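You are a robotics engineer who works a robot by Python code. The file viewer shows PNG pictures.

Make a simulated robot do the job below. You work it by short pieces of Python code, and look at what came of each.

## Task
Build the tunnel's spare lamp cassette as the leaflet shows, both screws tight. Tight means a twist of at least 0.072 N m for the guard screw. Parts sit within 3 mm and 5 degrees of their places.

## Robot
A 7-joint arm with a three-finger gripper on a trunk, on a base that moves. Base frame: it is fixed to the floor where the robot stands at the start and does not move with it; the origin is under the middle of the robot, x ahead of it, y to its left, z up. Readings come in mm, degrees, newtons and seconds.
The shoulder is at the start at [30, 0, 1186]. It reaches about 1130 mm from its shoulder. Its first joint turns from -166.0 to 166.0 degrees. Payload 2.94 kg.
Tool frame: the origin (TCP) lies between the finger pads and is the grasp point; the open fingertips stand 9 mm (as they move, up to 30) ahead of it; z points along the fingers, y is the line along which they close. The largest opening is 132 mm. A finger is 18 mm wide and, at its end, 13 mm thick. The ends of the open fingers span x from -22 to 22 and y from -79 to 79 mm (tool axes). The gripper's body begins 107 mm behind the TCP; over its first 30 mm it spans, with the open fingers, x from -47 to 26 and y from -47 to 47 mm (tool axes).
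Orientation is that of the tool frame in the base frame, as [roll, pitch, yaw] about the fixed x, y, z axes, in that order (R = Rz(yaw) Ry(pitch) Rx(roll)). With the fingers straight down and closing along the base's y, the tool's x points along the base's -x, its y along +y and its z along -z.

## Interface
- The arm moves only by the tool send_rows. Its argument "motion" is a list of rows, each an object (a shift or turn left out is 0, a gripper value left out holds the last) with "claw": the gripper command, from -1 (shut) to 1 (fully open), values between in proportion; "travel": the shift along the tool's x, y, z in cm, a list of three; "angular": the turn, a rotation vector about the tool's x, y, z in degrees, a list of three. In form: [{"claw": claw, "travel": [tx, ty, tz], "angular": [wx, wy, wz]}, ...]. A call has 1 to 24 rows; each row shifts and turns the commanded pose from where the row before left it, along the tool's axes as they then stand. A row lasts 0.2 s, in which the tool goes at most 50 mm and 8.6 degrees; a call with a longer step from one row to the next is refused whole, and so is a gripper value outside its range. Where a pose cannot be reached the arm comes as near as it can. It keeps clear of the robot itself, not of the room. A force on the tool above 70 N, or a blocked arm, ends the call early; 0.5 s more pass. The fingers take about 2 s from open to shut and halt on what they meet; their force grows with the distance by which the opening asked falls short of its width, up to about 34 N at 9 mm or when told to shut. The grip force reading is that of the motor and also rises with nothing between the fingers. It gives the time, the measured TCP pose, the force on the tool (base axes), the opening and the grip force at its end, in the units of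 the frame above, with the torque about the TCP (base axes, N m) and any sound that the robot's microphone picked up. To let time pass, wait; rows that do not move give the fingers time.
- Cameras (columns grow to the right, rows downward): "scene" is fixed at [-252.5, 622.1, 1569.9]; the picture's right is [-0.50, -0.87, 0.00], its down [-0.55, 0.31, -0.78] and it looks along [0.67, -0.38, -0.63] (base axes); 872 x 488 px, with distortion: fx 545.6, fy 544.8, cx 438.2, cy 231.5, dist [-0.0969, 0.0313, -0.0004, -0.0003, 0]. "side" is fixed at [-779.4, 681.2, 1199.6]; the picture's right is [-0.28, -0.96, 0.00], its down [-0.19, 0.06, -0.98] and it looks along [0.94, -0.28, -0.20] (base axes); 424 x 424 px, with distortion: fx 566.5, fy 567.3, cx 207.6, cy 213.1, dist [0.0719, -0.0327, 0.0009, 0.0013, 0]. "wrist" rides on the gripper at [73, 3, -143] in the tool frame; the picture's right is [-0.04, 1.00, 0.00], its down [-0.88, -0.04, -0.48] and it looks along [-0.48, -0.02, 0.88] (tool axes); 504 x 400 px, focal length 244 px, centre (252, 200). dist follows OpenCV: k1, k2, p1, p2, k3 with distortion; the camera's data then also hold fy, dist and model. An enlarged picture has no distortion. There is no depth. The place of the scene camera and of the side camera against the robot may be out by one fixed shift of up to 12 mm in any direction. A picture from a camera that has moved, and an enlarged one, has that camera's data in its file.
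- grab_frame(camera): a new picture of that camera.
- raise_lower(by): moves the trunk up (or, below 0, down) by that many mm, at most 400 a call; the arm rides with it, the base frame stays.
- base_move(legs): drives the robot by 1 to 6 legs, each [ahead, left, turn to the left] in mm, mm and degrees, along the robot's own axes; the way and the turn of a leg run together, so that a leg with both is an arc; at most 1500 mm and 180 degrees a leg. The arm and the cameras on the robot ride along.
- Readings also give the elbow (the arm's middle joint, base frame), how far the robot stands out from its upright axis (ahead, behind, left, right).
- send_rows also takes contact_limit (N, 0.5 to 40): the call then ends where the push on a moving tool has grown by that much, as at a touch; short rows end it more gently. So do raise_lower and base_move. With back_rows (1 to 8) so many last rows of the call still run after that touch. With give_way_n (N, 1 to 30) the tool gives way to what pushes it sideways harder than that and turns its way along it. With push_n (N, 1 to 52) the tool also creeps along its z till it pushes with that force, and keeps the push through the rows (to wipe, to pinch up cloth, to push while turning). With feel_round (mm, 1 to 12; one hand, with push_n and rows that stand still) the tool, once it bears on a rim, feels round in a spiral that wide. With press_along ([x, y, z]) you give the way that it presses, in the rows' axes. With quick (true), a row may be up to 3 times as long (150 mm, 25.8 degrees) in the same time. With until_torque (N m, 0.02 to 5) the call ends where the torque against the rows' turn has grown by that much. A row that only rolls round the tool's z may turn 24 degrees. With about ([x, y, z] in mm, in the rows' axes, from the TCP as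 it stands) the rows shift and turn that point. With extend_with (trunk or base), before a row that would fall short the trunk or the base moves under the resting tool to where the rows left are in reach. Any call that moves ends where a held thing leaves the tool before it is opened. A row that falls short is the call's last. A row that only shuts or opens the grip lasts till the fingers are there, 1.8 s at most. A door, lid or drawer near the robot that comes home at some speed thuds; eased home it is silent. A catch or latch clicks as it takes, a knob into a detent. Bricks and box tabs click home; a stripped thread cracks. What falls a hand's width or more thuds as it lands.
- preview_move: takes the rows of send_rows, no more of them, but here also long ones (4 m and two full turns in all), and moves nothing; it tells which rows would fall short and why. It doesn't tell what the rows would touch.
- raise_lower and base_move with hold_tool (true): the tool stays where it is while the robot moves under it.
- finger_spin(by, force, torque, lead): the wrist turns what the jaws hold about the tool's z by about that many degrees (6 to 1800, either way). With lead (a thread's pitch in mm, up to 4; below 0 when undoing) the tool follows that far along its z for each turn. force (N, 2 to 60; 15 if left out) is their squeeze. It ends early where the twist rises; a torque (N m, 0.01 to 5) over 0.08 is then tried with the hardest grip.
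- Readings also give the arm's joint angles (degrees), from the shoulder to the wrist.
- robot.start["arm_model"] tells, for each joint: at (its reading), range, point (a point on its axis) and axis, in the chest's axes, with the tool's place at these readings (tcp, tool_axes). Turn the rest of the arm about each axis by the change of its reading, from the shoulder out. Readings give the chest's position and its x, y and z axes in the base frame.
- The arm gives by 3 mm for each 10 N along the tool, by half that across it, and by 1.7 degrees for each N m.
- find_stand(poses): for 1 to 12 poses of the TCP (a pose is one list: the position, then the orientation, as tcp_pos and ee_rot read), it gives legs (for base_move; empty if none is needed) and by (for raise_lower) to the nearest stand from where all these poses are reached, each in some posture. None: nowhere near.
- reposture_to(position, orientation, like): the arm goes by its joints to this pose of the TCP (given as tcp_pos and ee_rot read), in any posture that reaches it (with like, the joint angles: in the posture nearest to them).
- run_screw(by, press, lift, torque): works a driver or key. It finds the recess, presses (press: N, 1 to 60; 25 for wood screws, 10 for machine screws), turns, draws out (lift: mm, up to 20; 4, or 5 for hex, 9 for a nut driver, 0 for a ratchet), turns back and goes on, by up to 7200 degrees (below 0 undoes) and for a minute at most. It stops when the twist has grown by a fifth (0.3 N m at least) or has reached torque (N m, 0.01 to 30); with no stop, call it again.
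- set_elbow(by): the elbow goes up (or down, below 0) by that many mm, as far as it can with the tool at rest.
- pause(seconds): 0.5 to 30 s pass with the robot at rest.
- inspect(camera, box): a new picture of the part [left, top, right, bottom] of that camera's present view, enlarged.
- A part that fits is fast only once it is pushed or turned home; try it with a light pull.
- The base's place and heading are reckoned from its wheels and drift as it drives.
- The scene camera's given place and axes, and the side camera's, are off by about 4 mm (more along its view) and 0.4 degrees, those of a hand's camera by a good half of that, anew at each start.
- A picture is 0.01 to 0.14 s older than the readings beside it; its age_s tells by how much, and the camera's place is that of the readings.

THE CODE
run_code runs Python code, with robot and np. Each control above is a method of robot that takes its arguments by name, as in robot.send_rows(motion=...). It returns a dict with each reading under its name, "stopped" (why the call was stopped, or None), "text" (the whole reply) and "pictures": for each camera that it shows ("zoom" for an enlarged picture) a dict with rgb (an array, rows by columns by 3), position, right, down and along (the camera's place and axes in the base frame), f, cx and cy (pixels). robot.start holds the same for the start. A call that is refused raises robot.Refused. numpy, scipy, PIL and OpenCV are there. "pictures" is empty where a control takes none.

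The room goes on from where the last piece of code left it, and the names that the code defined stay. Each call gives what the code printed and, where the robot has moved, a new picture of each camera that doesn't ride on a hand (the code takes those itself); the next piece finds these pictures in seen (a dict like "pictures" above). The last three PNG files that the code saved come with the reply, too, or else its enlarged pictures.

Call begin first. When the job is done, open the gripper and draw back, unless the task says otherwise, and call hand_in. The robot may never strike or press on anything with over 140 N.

Request:
begin()

```text
The code runs in /workdir/runs/start0.
t: 0.0
tcp_pos: [467.9, -172.8, 1079.4]
ee_rot: [180.0, -0.2, 180.0]
force: [-0.2, -0.2, -0.6]
wrist_torque: [-0.02, 0.0, 0.0]
gripper_width: 131.9
grasp_force: 0.0
joint angles: [21.8, -0.5, 25.6, 106.6, 0.1, 48.2, -21.9]
elbow: [151.1, -48.6, 1595.5]
trunk travel left (down, up): [-250.0, 290.0]
robot x, y, heading: [0.2, -0.6, 0.1]
stands out: [530.0, 270.0, 273.0, 270.0]
chest position: [4.9, -0.3, 1185.3]
chest axes: [[1.0, 0.0, -0.0034], [0.0, 1.0, 0.0002], [0.0034, -0.0002, 1.0]]
at 0 s; pictures: scene, side
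```

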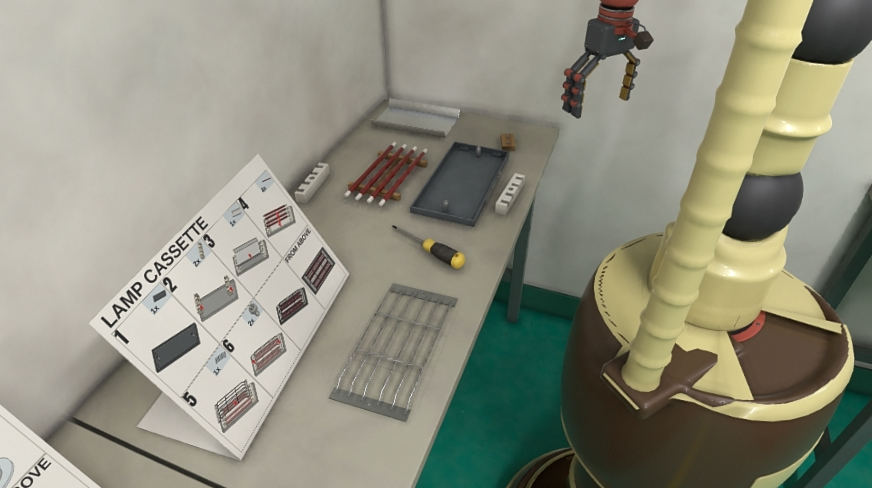

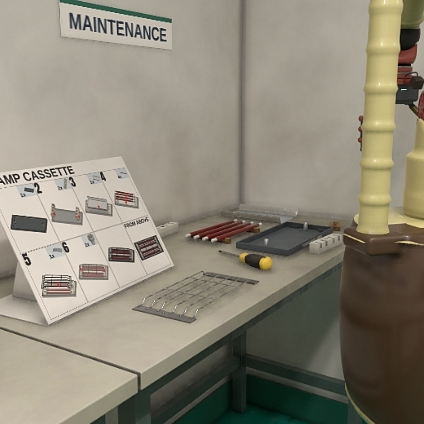

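```python
from PIL import Image
print({k:v for k,v in robot.start.items() if k not in('pictures','text')})
def sv(p,name):
    Image.fromarray(p['rgb']).save(name)
r=robot.inspect(camera='scene',box=[80,140,360,470]); print(r['text']); print(r['pictures'].keys()); z=r['pictures']['zoom']; print(z['rgb'].shape); sv(z,'a.png')
r=robot.inspect(camera='side',box=[0,150,180,330]); sv(r['pictures']['zoom'],'b.png')
r=robot.inspect(camera='scene',box=[280,80,570,280]); sv(r['pictures']['zoom'],'c.png')
```

```text
{'stopped': None, 't': 0.0, 'tcp_pos': [467.9, -172.8, 1079.4], 'ee_rot': [180.0, -0.2, 180.0], 'force': [-0.2, -0.2, -0.6], 'wrist_torque': [-0.02, 0.0, 0.0], 'gripper_width': 131.9, 'grasp_force': 0.0, 'joint angles': [21.8, -0.5, 25.6, 106.6, 0.1, 48.2, -21.9], 'elbow': [151.1, -48.6, 1595.5], 'trunk travel left (down, up)': [-250.0, 290.0], 'robot x, y, heading': [0.2, -0.6, 0.1], 'stands out': [530.0, 270.0, 273.0, 270.0], 'chest position': [4.9, -0.3, 1185.3], 'chest axes': [[1.0, 0.0, -0.0034], [0.0, 1.0, 0.0002], [0.0034, -0.0002, 1.0]], 'arm_model': {'at': [21.83, -0.52, 25.63, 106.6, 0.06, 48.15, -21.87], 'range': [[-164.0, 164.0], [-84.0, 118.0], [-26.0, 95.0], [2.0, 147.0], [-164.0, 164.0], [-115.0, 115.0], [-172.0, 172.0]], 'point': [[26.6, 0.2, -176.8], [26.0, 0.2, 1.2], [23.4, 1.0, 224.7], [145.8, -48.2, 410.0], [263.2, -95.2, 353.5], [458.3, -173.1, 167.4], [458.7, -173.2, 97.4]], 'axis': [[0.0034, -0.0002, -1.0], [0.3718, 0.9283, 0.0011], [0.3718, 0.9283, 0.0011], [0.3718, 0.9283, 0.0011], [0.6952, -0.2777, -0.6631], [0.3725, 0.928, 0.0019], [0.0058, -0.0003, -1.0]], 'slides': [False, False, False, False, False, False, False], 'tcp': [459.9, -173.2, -100.6], 'tool_axes': [[-1.0, 0.0, -0.0058], [0.0, 1.0, -0.0003], [0.0058, -0.0003, -1.0]]}}
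1.40 times; it has an f, cx and cy of its own
dict_keys(['zoom'])
(487, 872, 3)
at 0 s; pictures: a.png, b.png, c.png
```

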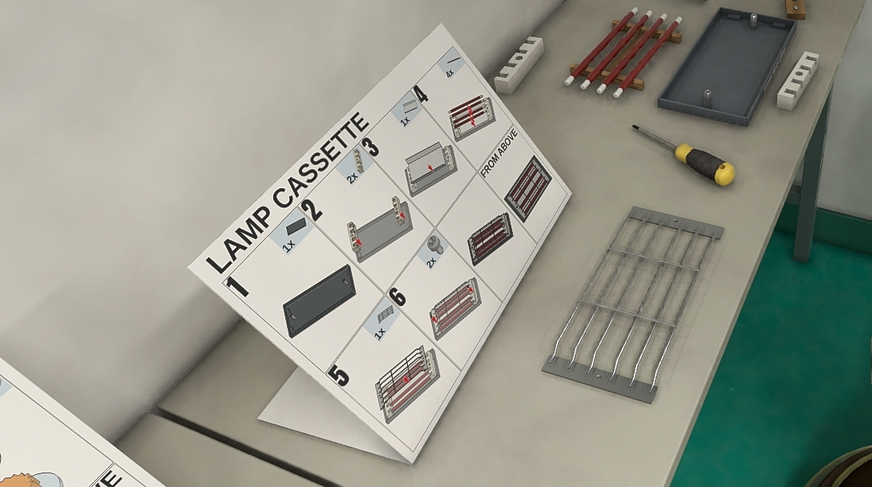

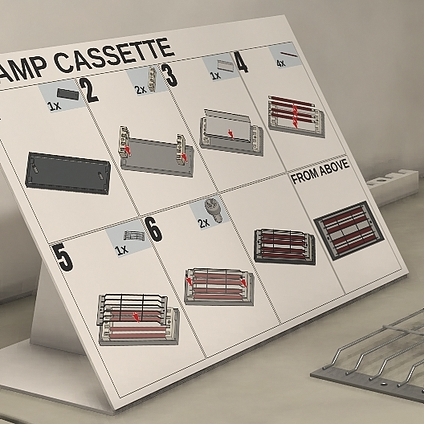

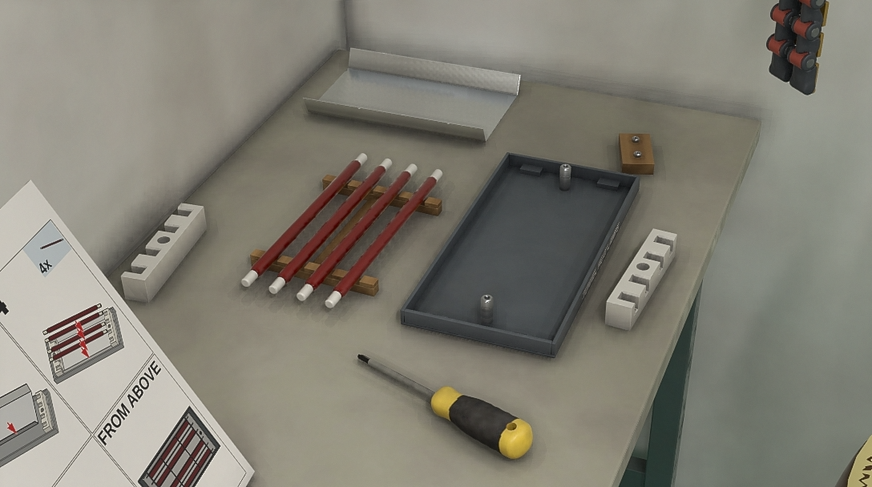

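```python
def zoom(cam,box):
    r=robot.inspect(camera=cam,box=box); return r['pictures']['zoom']
def up(a,s):
    return np.array(Image.fromarray(a).resize((int(a.shape[1]*s),int(a.shape[0]*s)),Image.LANCZOS))
ims=[zoom('side',b)['rgb'] for b in ([0,175,70,245],[42,170,102,230],[80,160,150,230],[15,240,85,310],[65,225,135,295],[105,215,175,285])]
print([i.shape for i in ims])
Image.fromarray(np.vstack([np.hstack(ims[:3]),np.hstack(ims[3:])])).save('a.png')
ims=[zoom('scene',b)['rgb'] for b in ([140,255,285,336],[200,200,345,281],[170,340,315,421],[230,260,375,341])]
Image.fromarray(np.vstack([np.hstack(ims[:2]),np.hstack(ims[2:])])).save('b.png')
```

```text
[(424, 424, 3), (424, 424, 3), (424, 424, 3), (424, 424, 3), (424, 424, 3), (424, 424, 3)]
at 0 s; pictures: a.png, b.png
```

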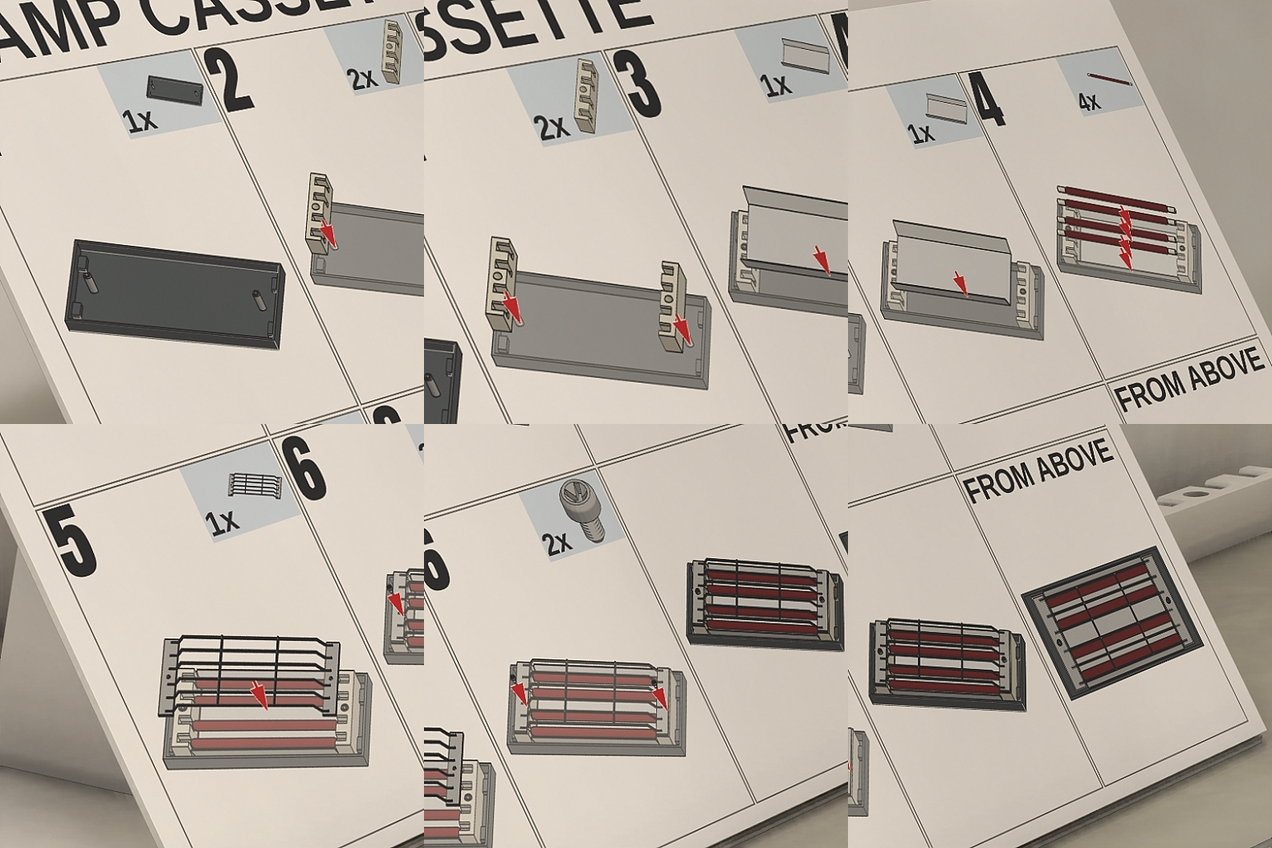

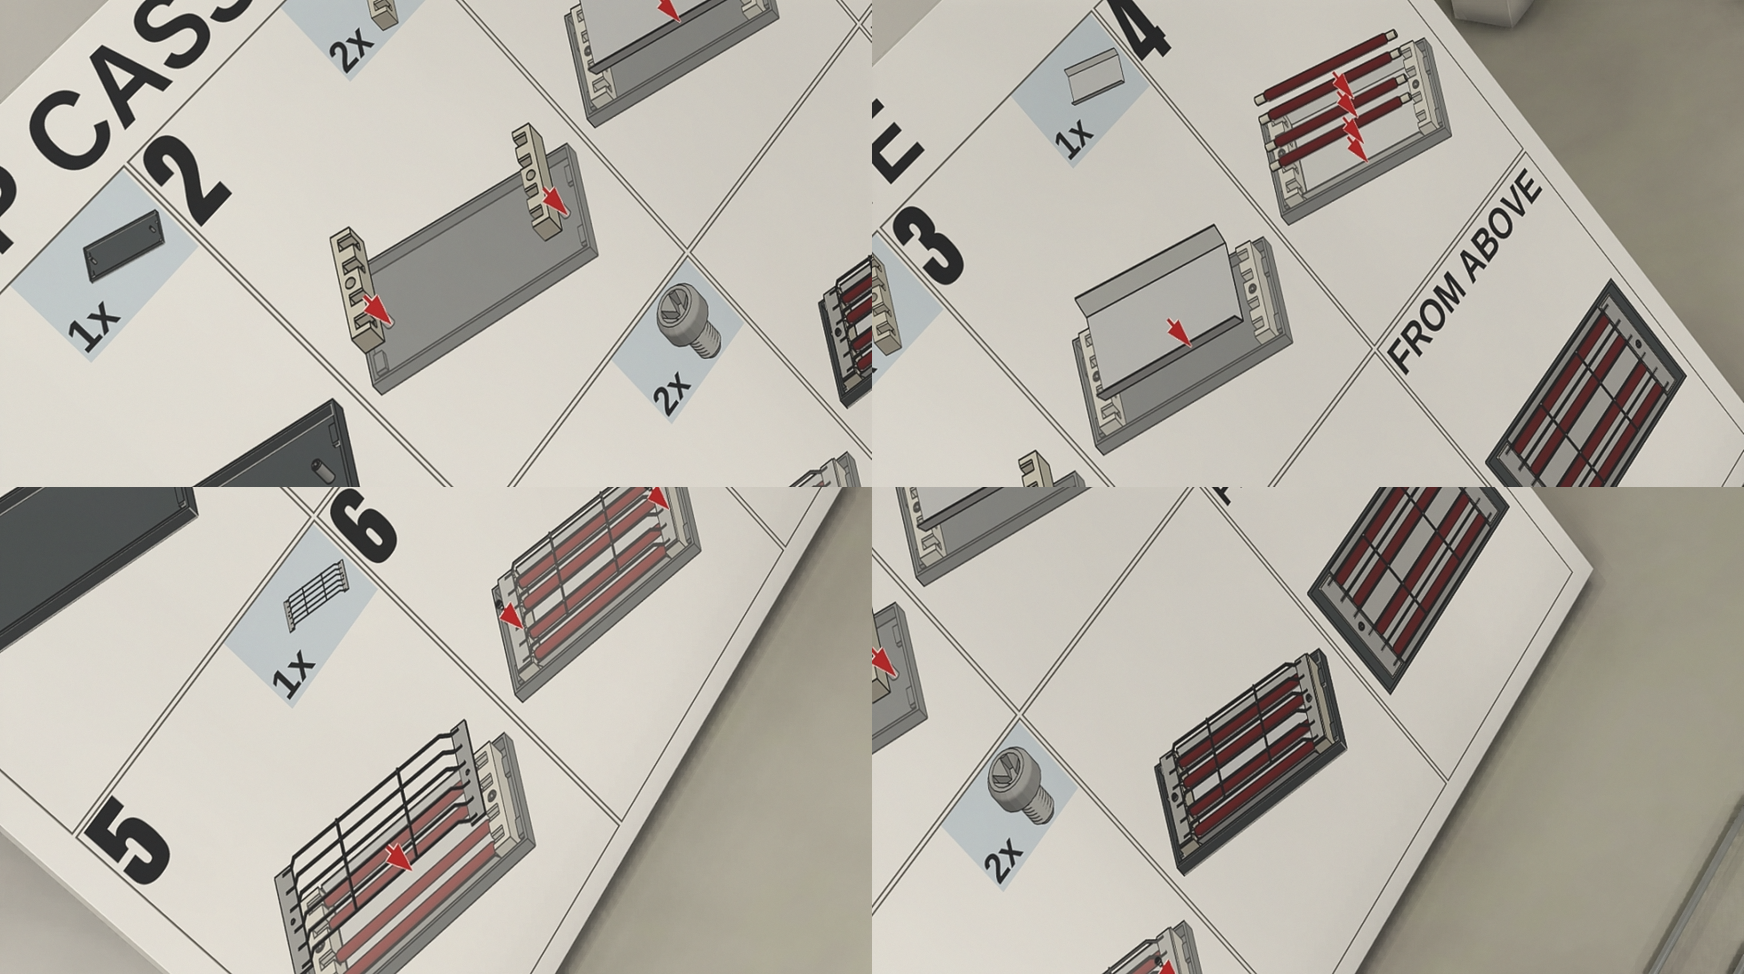

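```python
import cv2
from scipy.spatial.transform import Rotation as Rot
print({k:v for k,v in robot.start['pictures']['scene'].items() if k!='rgb'})
zs1=zoom('scene',[400,120,545,230]); zd1=zoom('side',[225,195,355,285])
print({k:v for k,v in zs1.items() if k!='rgb'})
Image.fromarray(up(zs1['rgb'],1.5)).save('a.png'); Image.fromarray(up(zd1['rgb'],3)).save('b.png')
w=robot.grab_frame(camera='wrist')['pictures']['wrist']; print({k:v for k,v in w.items() if k!='rgb'}); Image.fromarray(up(w['rgb'],2)).save('c.png')
```

```text
{'position': array([-252.5,  622.1, 1569.9]), 'right': array([-0.4954, -0.8686,  0.    ]), 'down': array([-0.548 ,  0.3125, -0.7759]), 'along': array([ 0.674 , -0.3844, -0.6308]), 'f': 545.6, 'cx': 438.2, 'cy': 231.5, 'fy': 544.8, 'dist': array([-0.0969,  0.0313, -0.0004, -0.0003,  0.    ]), 'model': 'radial', 'age_s': 0.109}
{'position': array([-252.5,  622.1, 1569.9]), 'right': array([-0.4954, -0.8686,  0.    ]), 'down': array([-0.548 ,  0.3125, -0.7759]), 'along': array([ 0.674 , -0.3844, -0.6308]), 'f': 2395.0, 'cx': 283.9, 'cy': 493.6, 'age_s': 0.109}
{'position': array([ 392.9, -172.7, 1223.8]), 'right': array([ 4.260e-02,  9.991e-01, -5.000e-04]), 'down': array([ 0.8802, -0.0373,  0.4731]), 'along': array([ 0.4726, -0.0206, -0.8811]), 'f': 244.0, 'cx': 252.0, 'cy': 200.0, 'age_s': 0.025}
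at 0 s; pictures: a.png, b.png, c.png
```

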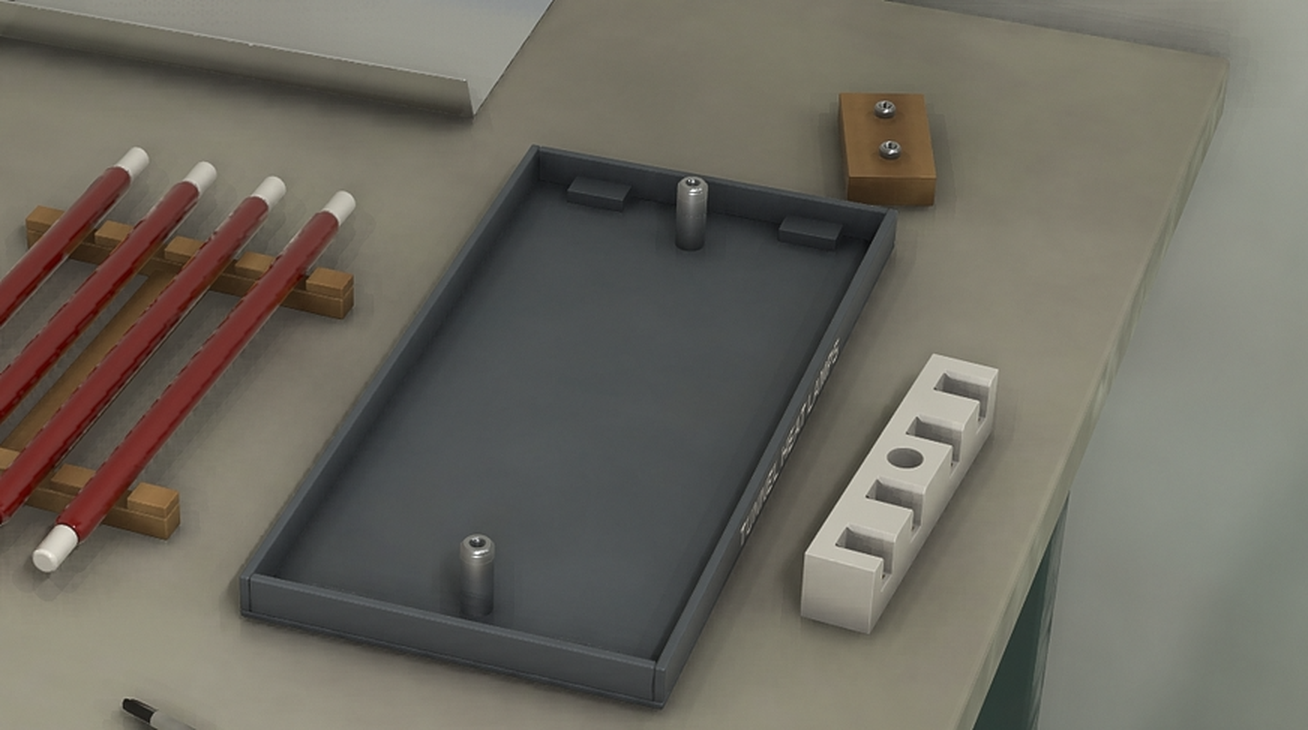

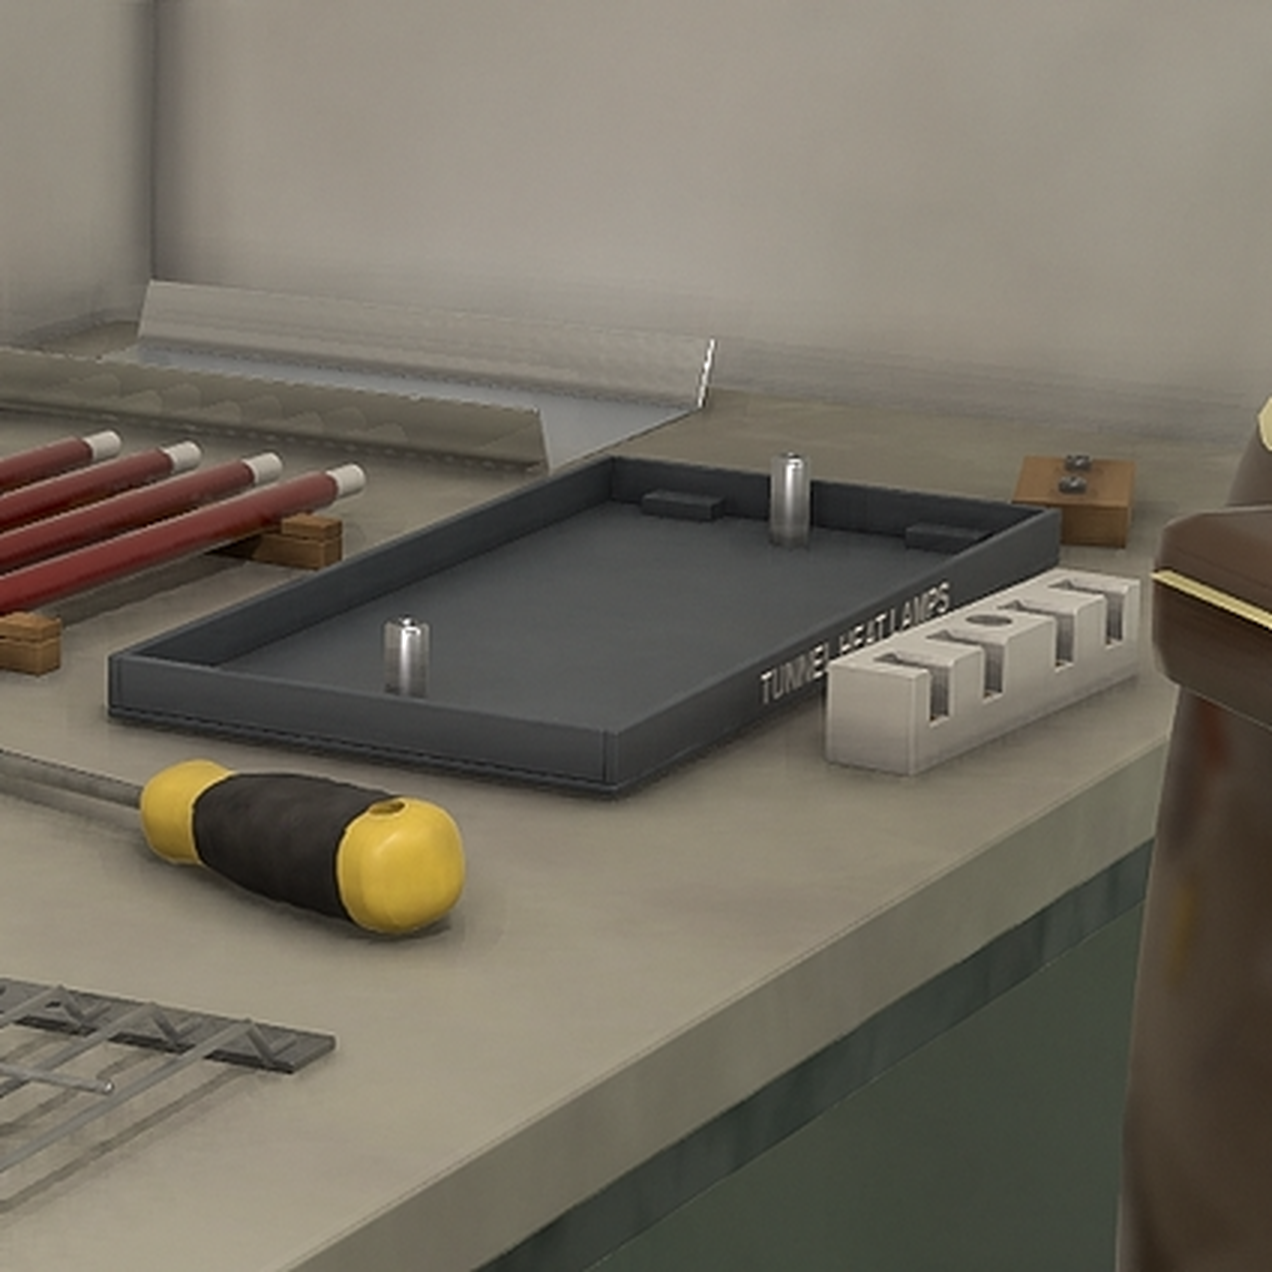

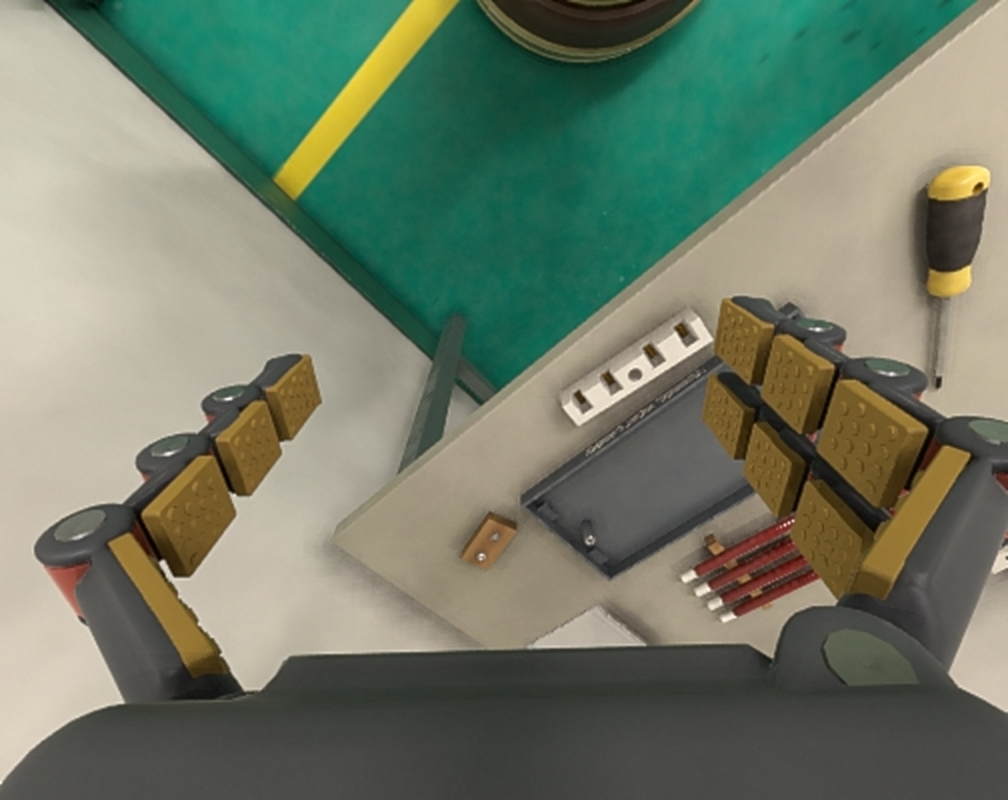

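```python
def ray(p,u,v):
    if 'dist' in p and p.get('dist') is not None:
        K=np.array([[p['f'],0,p['cx']],[0,p.get('fy',p['f']),p['cy']],[0,0,1]])
        x,y=cv2.undistortPoints(np.array([[[u,v]]],float),K,np.array(p['dist'],float))[0,0]
    else:
        x=(u-p['cx'])/p['f']; y=(v-p['cy'])/p['f']
    d=p['along']+x*p['right']+y*p['down']
    return np.array(p['position'],float),d/np.linalg.norm(d)
def tri(obs):
    A=np.zeros((3,3));b=np.zeros(3);rs=[ray(*o) for o in obs]
    for o,d in rs:
        M=np.eye(3)-np.outer(d,d);A+=M;b+=M@o
    X=np.linalg.solve(A,b)
    return X,[float(np.round(np.linalg.norm(np.cross(X-o,d)),2)) for o,d in rs]
def onz(p,u,v,z):
    o,d=ray(p,u,v); return o+d*(z-o[2])/d[2]
def proj(p,X):
    X=np.atleast_2d(np.array(X,float))-p['position']
    M=np.array([p['right'],p['down'],p['along']]).T
    c=np.linalg.solve(M,X.T).T
    x=c[:,0]/c[:,2];y=c[:,1]/c[:,2]
    if 'dist' in p:
        k1,k2,p1,p2,k3=p['dist'];r2=x*x+y*y;s=1+k1*r2+k2*r2*r2+k3*r2**3
        x,y=x*s+2*p1*x*y+p2*(r2+2*x*x),y*s+p1*(r2+2*y*y)+2*p2*x*y
    return np.squeeze(np.stack([p['f']*x+p['cx'],p.get('fy',p['f'])*y+p['cy']],1))
def U(u,v,s): return ((u+.5)/s-.5,(v+.5)/s-.5)
np.set_printoptions(precision=2,suppress=True,linewidth=160)
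pairs={'postN':((477,542),(407,622)),'postF':((692,182),(790,456)),'c1top':((242,575),(110,656)),'c2top':((662,665),(620,733)),'c2bot':((662,708),(620,793)),'c3top':((896,210),(1060,511)),'c4top':((535,146),(612,456)),'hole':((905,457),(988,620)),'blkbot':((870,632),(912,776)),'s1':((890,147),(1072,482)),'s2':((885,106),(1077,460)),'refl':((473,117),(548,470))}
for k,(a,b) in pairs.items():
    print(k,*tri([(zs1,*U(*a,1.5)),(zd1,*U(*b,3))]))
```

```text
postN [631.04  98.49 824.94] [0.88, 0.88]
postF [ 802.47 -102.63  824.92] [1.21, 1.21]
c1top [672.56 171.28 810.3 ] [1.37, 1.37]
c2top [555.18  68.18 809.89] [0.19, 0.19]
c2bot [551.38  69.63 794.26] [0.0, 0.0]
c3top [ 762.07 -176.79  810.95] [0.95, 0.95]
c4top [881.36 -76.46 810.02] [0.8, 0.8]
hole [604.6  -67.8  820.26] [0.78, 0.78]
blkbot [553.97 -19.26 791.64] [0.75, 0.75]
s1 [ 808.23 -206.58  808.8 ] [1.18, 1.18]
s2 [ 837.65 -224.68  808.97] [1.35, 1.35]
refl [942.58 -81.4  792.35] [1.5, 1.5]
at 0 s; pictures: none, as the robot has not moved
```

```python
def rect(p,c,ang,w,h,z,s):
    # top view, picture up = direction ang, s px per mm
    a=np.radians(ang); f=np.array([np.cos(a),np.sin(a),0]); r=np.array([np.sin(a),-np.cos(a),0])
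    W,H=int(w*s),int(h*s)
    uu,vv=np.meshgrid(np.arange(W),np.arange(H))
    P=np.array([c[0],c[1],z])+((uu-W/2)/s)[...,None]*r+((H/2-vv)/s)[...,None]*f
    q=proj(p,P.reshape(-1,3)).reshape(H,W,2).astype(np.float32)
    im=cv2.remap(p['rgb'],q[...,0],q[...,1],cv2.INTER_CUBIC)
    back=lambda u,v: np.array([c[0],c[1],z])+(u-W/2)/s*r+(H/2-v)/s*f
    return im,back
sc=robot.grab_frame(camera='scene')['pictures']['scene']
im,back=rect(sc,(450,200),40,1600,1300,792,0.9)
for x in range(-200,1400,100):
    for y in range(-700,1100,100):
        a=np.radians(40);d=np.array([x-450,y-200]);u=720+0.9*(d@[np.sin(a),-np.cos(a)]);v=585-0.9*(d@[np.cos(a),np.sin(a)])
        cv2.circle(im,(int(u),int(v)),2,(0,0,255),-1)
        if x%200==0 and y%200==0: cv2.putText(im,f'{x},{y}',(int(u)+3,int(v)),0,0.4,(0,0,255),1)
Image.fromarray(im).save('a.png')
```

```text
at 0 s; pictures: a.png
```

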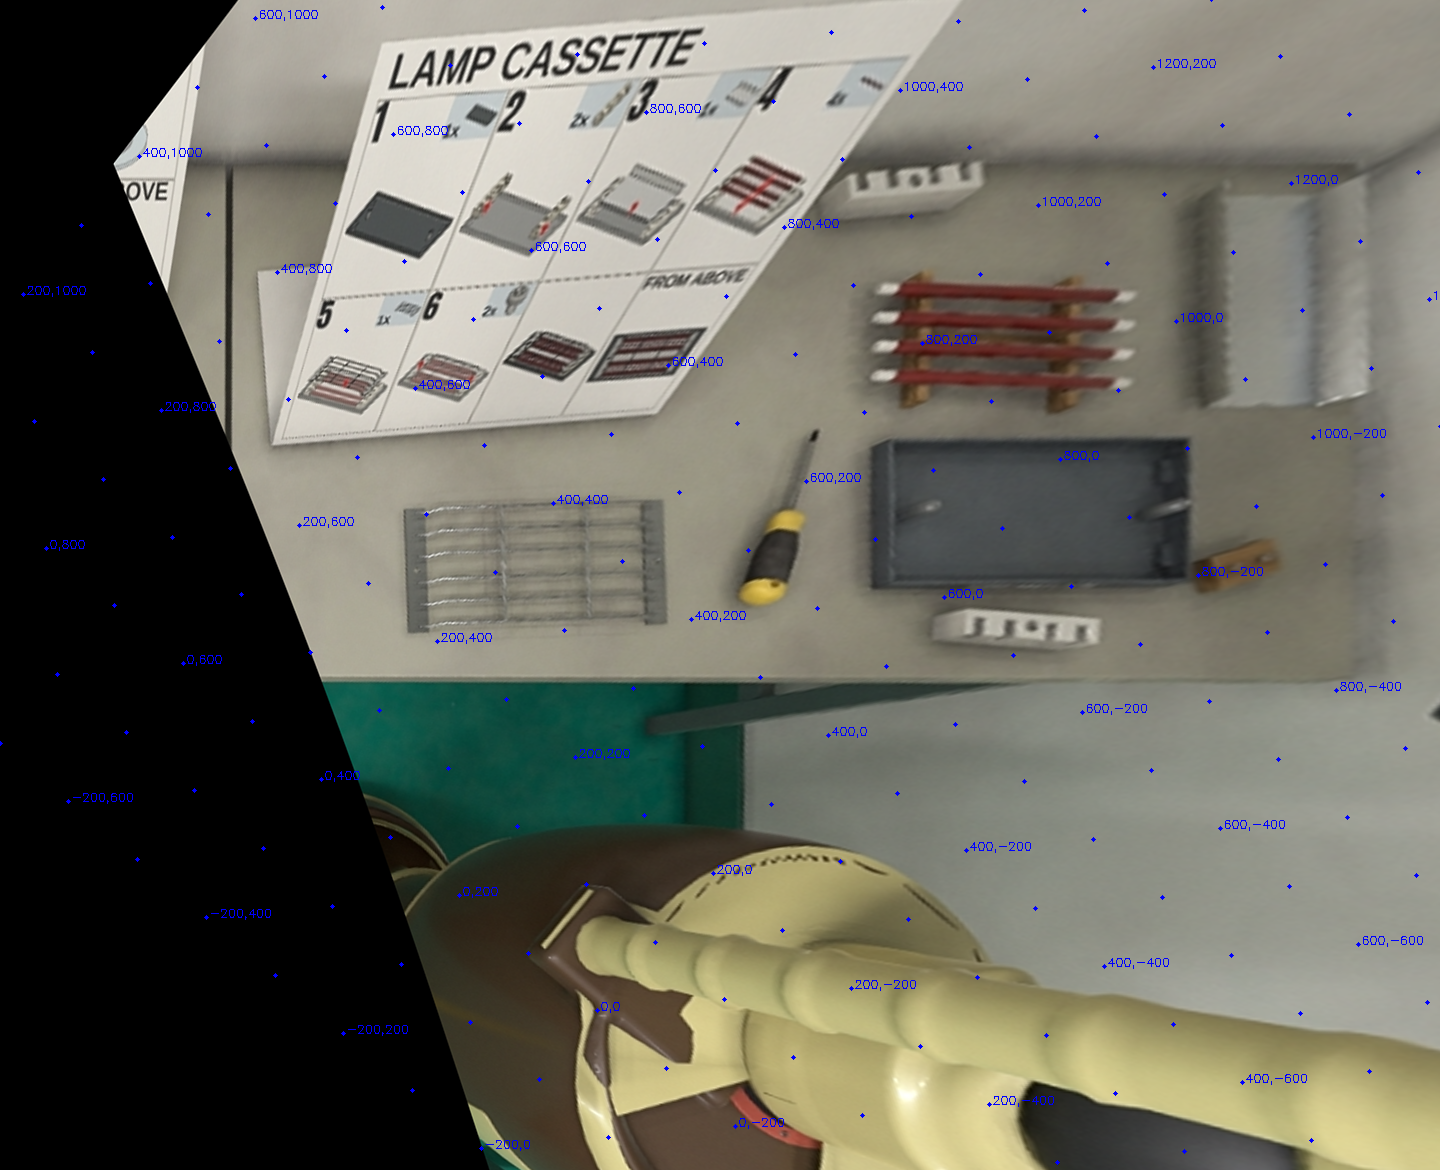

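```python
A0=np.radians(40); RT=Rot.from_euler('z',A0).as_matrix()
def T2B(p): return RT@np.array(p,float)
def B2T(p): return (RT.T@np.array(p,float).T).T
for nm,(u,v) in dict(edge=(700,681),refl0=(1215,405),refl1=(1330,400),refl2=(1320,195),blkfar=(910,205),wallcorner=(1355,165),guard=(535,568),hend=(760,600),tip=(812,432),leafR=(657,413)).items():
    print(nm,B2T(back(u,v)))
def pose(Xt,Yt,z,yaw): 
    p=T2B([Xt,Yt,z]); return [float(p[0]),float(p[1]),z,180,0,float((180+40+yaw+180)%360-180)]
print(robot.find_stand(poses=[pose(800,-700,810,90),pose(880,-350,810,90),pose(420,-440,810,90),pose(490,70,810,90),pose(548,-330,1000,0),pose(548,-594,1000,0),pose(480,-700,810,0)]))
```

```text
edge [ 366.61 -113.82  792.  ]
refl0 [ 673.28 -686.05  792.  ]
refl1 [ 678.83 -813.82  792.  ]
refl2 [ 906.61 -802.71  792.  ]
blkfar [ 895.5  -347.16  792.  ]
wallcorner [ 939.94 -841.6   792.  ]
guard [492.17  69.51 792.  ]
hend [ 456.61 -180.49  792.  ]
tip [ 643.28 -238.27  792.  ]
leafR [664.39 -66.05 792.  ]
{'stopped': None, 'text': 'legs: [[225.0, 0.0, 0.0]]\nby: 0.0', 'legs': [[225.0, 0.0, 0.0]], 'by': 0.0, 'pictures': {}}
at 0 s; pictures: scene, side
```

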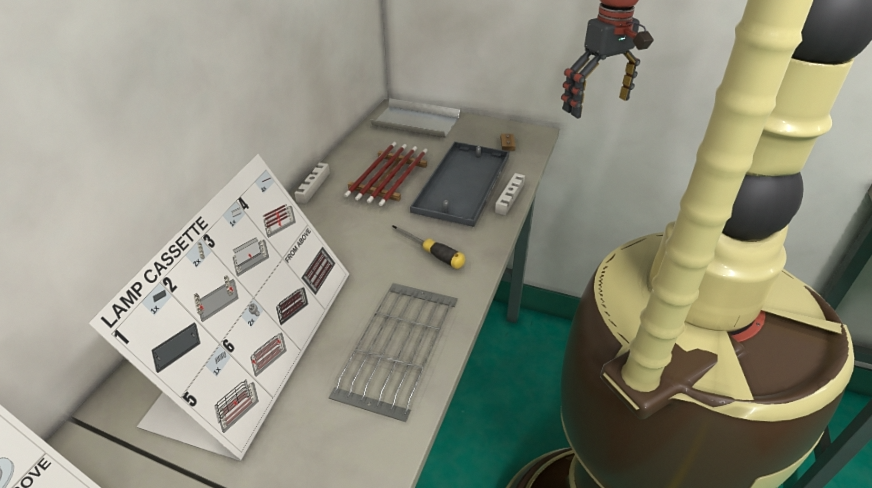

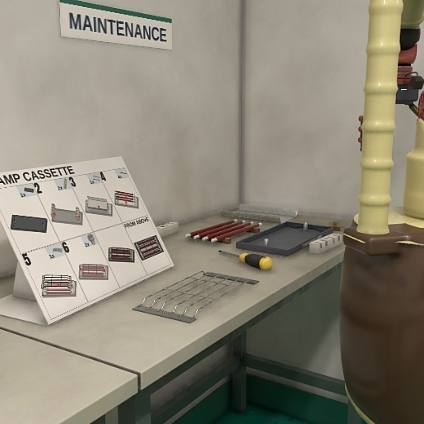

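```python
z=zoom('scene',[620,150,872,488]); sv(z,'a.png')
for uv in [(790,470),(860,390),(830,270),(520,320),(600,310)]:
    print(uv,B2T(onz(sc,*uv,0)),B2T(onz(sc,*uv,400)))
for uv in [(50,5),(140,100),(40,0),(250,200),(300,30)]:
    print(uv,B2T(onz(w,*uv,0)))
```

```text
(790, 470) [-539.37 -456.67   -0.  ] [-349.34 -177.53  400.  ]
(860, 390) [-816.58 -857.31    0.  ] [-555.92 -476.09  400.  ]
(830, 270) [ -826.36 -1515.84     0.  ] [-563.21 -966.84  400.  ]
(520, 320) [ 397.47 -777.48    0.  ] [ 348.8  -416.61  400.  ]
(600, 310) [ 113.98 -934.59    0.  ] [ 137.54 -533.69  400.  ]
(50, 5) [-519.35 -827.7     0.  ]
(140, 100) [ -69.06 -857.07    0.  ]
(40, 0) [-553.48 -841.75    0.  ]
(250, 200) [ 666.74 -837.11    0.  ]
(300, 30) [ 218.75 -142.56    0.  ]
at 0 s; pictures: a.png
```

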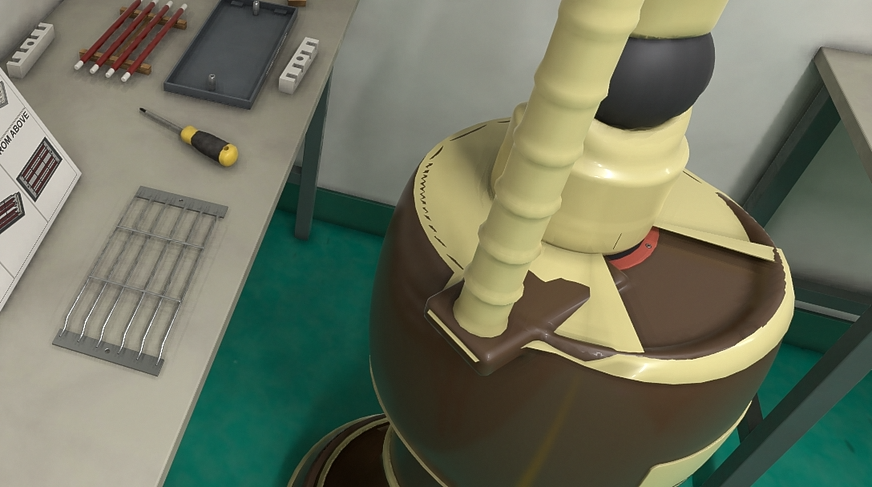

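```python
print(B2T(onz(z,820,50,792)),B2T(onz(z,872,150,792)))
r=robot.base_move(legs=[[0,0,40],[45,-340,0]],contact_limit=15); print(r['text'])
```

```text
[-485.77 -847.97  792.  ] [-488.33 -547.52  792.  ]
t: 13.2
tcp_pos: [722.3, -64.3, 1080.6]
ee_rot: [180.0, -0.1, -140.3]
force: [-0.4, 0.1, -0.2]
wrist_torque: [0.0, 0.01, -0.01]
gripper_width: 131.9
grasp_force: 0.1
joint angles: [21.9, -0.4, 25.6, 106.5, 0.0, 48.2, -21.9]
elbow: [399.1, -170.9, 1594.6]
trunk travel left (down, up): [-250.0, 290.0]
robot x, y, heading: [248.4, -228.1, 39.7]
stands out: [531.0, 285.0, 272.0, 270.0]
chest position: [256.0, -226.1, 1185.1]
chest axes: [[0.7694, 0.6388, -0.0035], [-0.6388, 0.7694, 0.0004], [0.003, 0.0019, 1.0]]
at 13 s; pictures: scene, side
```

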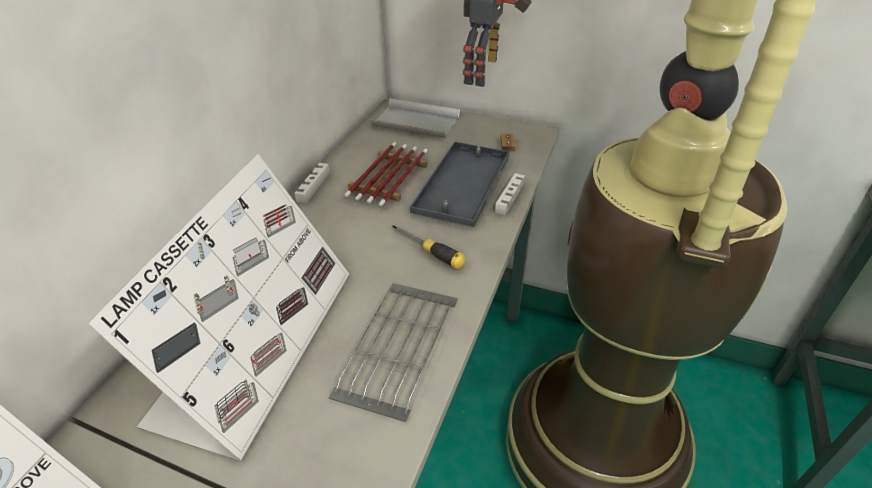

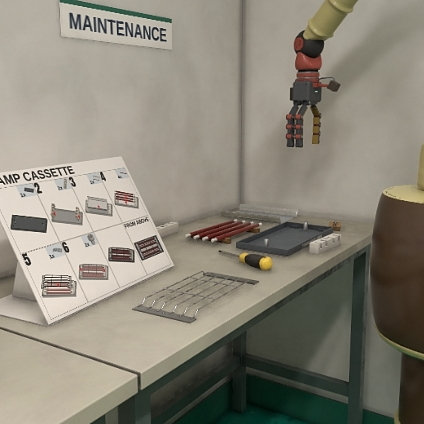

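```python
S={'last':r}
def Rd(yaw=0,tiltx=0,tilty=0):
    # tool down in table frame; tilts about the tool's own x,y
    return Rot.from_euler('z',yaw,degrees=True).as_matrix()@np.diag([-1.,1,-1])@Rot.from_euler('xy',[tiltx,tilty],degrees=True).as_matrix()
def cur():
    r=S['last']; return B2T(r['tcp_pos']),RT.T@Rot.from_euler('xyz',r['ee_rot'],degrees=True).as_matrix()
def yawof(R): return np.degrees(np.arctan2(-R[0,1],R[1,1]))
def st(r=None,tag=''):
    if r is not None: S['last']=r
    r=S['last'];p,R=cur()
    extra=[l for l in r['text'].split('\n') if not any(l.startswith(k) for k in ('t:','tcp_pos','ee_rot','force:','wrist_torque','gripper_width','grasp_force','joint angles','elbow','trunk travel','robot x','stands out','chest'))]
    print(tag,'t',r['t'],'p',p,'yaw %.1f'%yawof(R),'z',np.round(R[:,2],3)*100,'F',B2T(r['force']),'T',B2T(r['wrist_torque']),'w',r['gripper_width'],'g',r['grasp_force'],'stop',r['stopped'],extra)
def mkrows(p0,R0,p1,R1,step=30,astep=7,claw=None,nmin=1):
    p1=np.array(p1,float); rv=Rot.from_matrix(R0.T@R1).as_rotvec(degrees=True)
    n=int(max(nmin,np.ceil(np.linalg.norm(p1-p0)/step),np.ceil(np.linalg.norm(rv)/astep)))
    rows=[];R=R0.copy();dR=Rot.from_rotvec(rv/n,degrees=True).as_matrix()
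    for i in range(n):
        row={'travel':[float(x) for x in R.T@(p1-p0)/n/10],'angular':[float(x) for x in rv/n]}
        if claw is not None: row['claw']=claw
        rows.append(row);R=R@dR
    return rows
def go(p,R=None,step=30,astep=7,claw=None,quiet=False,still=0,**kw):
    p0,R0=cur()
    if R is None: R=R0
    rows=mkrows(p0,R0,p,R,step,astep,claw)+[{}]*still
    for i in range(0,len(rows),24):
        r=robot.send_rows(motion=rows[i:i+24],**kw); S['last']=r
        if r['stopped']: break
    if not quiet or r['stopped']: st()
    return r
def toT(p):
    q=dict(p)
    for k in('position','right','down','along'): q[k]=B2T(p[k])
    q['tcp'],q['R']=cur()
    return q
def grab(cam='wrist'): return toT(robot.grab_frame(camera=cam)['pictures'][cam])
def zoom(cam,box): return toT(robot.inspect(camera=cam,box=[int(round(b)) for b in box])['pictures']['zoom'])
def show(p,name='a.png',s=2):
    Image.fromarray(up(p['rgb'] if isinstance(p,dict) else p,s)).save(name)
def prev(p,R):
    p0,R0=cur(); rv=Rot.from_matrix(R0.T@R).as_rotvec(degrees=True)
    print(robot.preview_move(motion=[{'travel':[float(x) for x in R0.T@(np.array(p)-p0)/10],'angular':[float(x) for x in rv]}])['text'])
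st()
for p,y in [((800,-700,810),90),((800,-700,810),0),((890,-350,810),90),((420,-440,810),90),((420,-440,810),-90),((490,70,810),90),((548,-330,1000),0),((548,-594,1000),0)]:
    print(p,y); prev(p,Rd(y))
go([520,-460,980],Rd(0))
w=grab(); show(w)
```

```text
t 13.2 p [ 511.98 -513.54 1080.6 ] yaw -0.3 z [  -0.2    0.  -100. ] F [-0.24  0.33 -0.2 ] T [ 0.01  0.01 -0.01] w 131.9 g 0.1 stop None []
(800, -700, 810) 90
every row is in reach
(800, -700, 810) 0
every row is in reach
(890, -350, 810) 90
every row is in reach
(420, -440, 810) 90
every row is in reach
(420, -440, 810) -90
every row is in reach
(490, 70, 810) 90
every row is in reach
(548, -330, 1000) 0
every row is in reach
(548, -594, 1000) 0
every row is in reach
 t 15.1 p [ 520.89 -459.53  983.1 ] yaw 0.1 z [   0.   -0. -100.] F [-0.77 -0.14 -0.2 ] T [-0.02  0.02 -0.01] w 131.9 g 0.1 stop None ["joints allow a turn about the tool's z of: [180.0, -150.0]"]
at 15 s; pictures: scene, side, a.png
```

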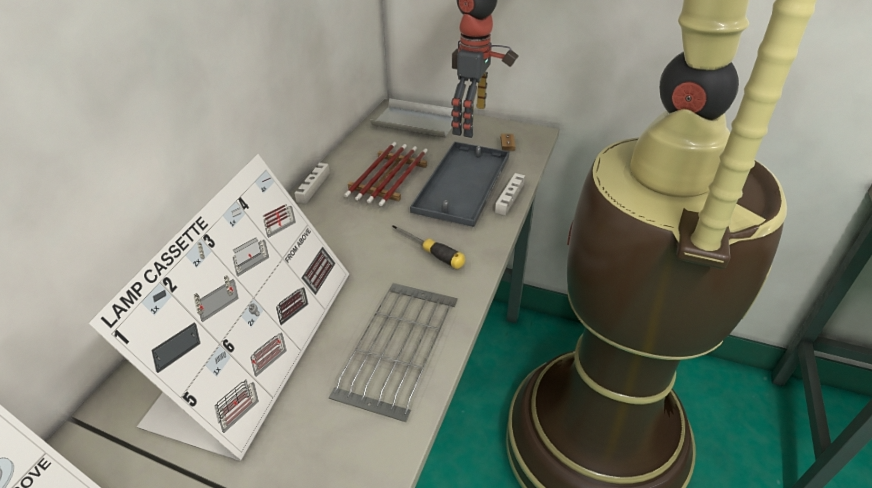

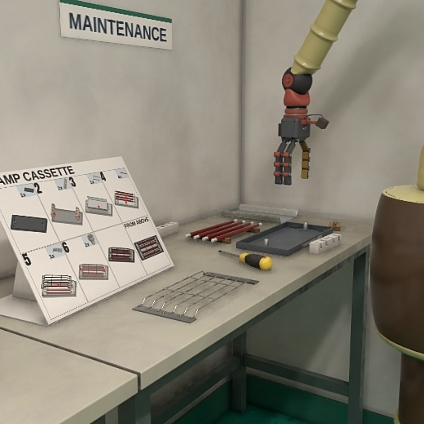

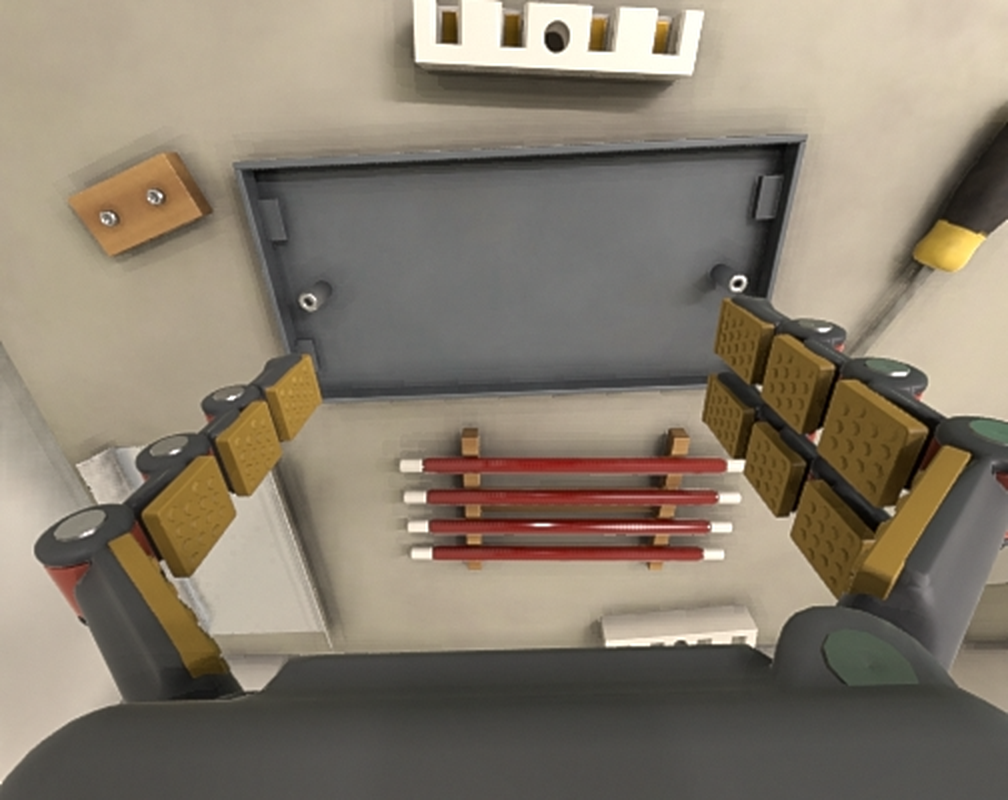

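```python
st(robot.pause(seconds=0.5))
st(robot.send_rows(motion=[{}]))
def look(X,hw=42,cam='wrist',base=None):
    b=base or grab(cam); u,v=proj(b,X); H,W=b['rgb'].shape[:2]; hh=hw*H/W
    u=np.clip(u,hw,W-hw); v=np.clip(v,hh,H-hh)
    return zoom(cam,[u-hw,v-hh,u+hw,v+hh])
def mosaic(ims,nc,name,s=1):
    ims=[i['rgb'] if isinstance(i,dict) else i for i in ims]
    h=max(i.shape[0] for i in ims);w=max(i.shape[1] for i in ims);nr=-(-len(ims)//nc)
    M=np.zeros((nr*h,nc*w,3),np.uint8)
    for k,i in enumerate(ims): M[k//nc*h:k//nc*h+i.shape[0],k%nc*w:k%nc*w+i.shape[1]]=i
    Image.fromarray(up(M,s) if s!=1 else M).save(name)
w=grab()
PN=onz(w,*U(738,283,2),825);PF=onz(w,*U(309,300,2),825);print(PN,PF,np.linalg.norm(PN-PF))
cal=[]
for P in (PN,PF):
    for yaw,dz,off in [(0,70,0),(90,70,0),(-90,70,0),(0,70,60),(45,130,-30),(-45,130,-30)]:
        R=Rd(yaw); go(P+[0,0,dz]-R[:,0]*off,R,quiet=True,still=2)
        cal.append(look(P))
mosaic(cal,4,'a.png',0.75)
st()
```

```text
t 15.6 p [ 521.03 -459.52  983.  ] yaw 0.1 z [   0.   -0. -100.] F [ 0.37 -0.18 -0.3 ] T [-0.02  0.02 -0.01] w 131.9 g 0.1 stop None ['mean force: [-0.01, 0.21, -0.21]']
 t 16.5 p [ 518.57 -459.02  983.5 ] yaw 0.1 z [   0.   -0. -100.] F [ 0.   0.  -0.8] T [-0.01 -0.02  0.04] w 131.9 g 0.0 stop None ['mean force: [-0.03, 0.1, -0.01]', "joints allow a turn about the tool's z of: [180.0, -150.0]"]
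[ 531.53 -314.22  825.  ] [ 531.36 -583.1   825.  ] 268.8815613255882
 t 57.0 p [ 510.88 -561.83  954.1 ] yaw -45.2 z [  -1.    -0.2 -100. ] F [ 1.14 -0.04  0.6 ] T [0.01 0.02 0.01] w 131.9 g 0.1 stop None ['mean force: [-0.09, 0.03, -0.39]', "joints allow a turn about the tool's z of: [150.0, -190.0]"]
at 57 s; pictures: scene, side, a.png
```

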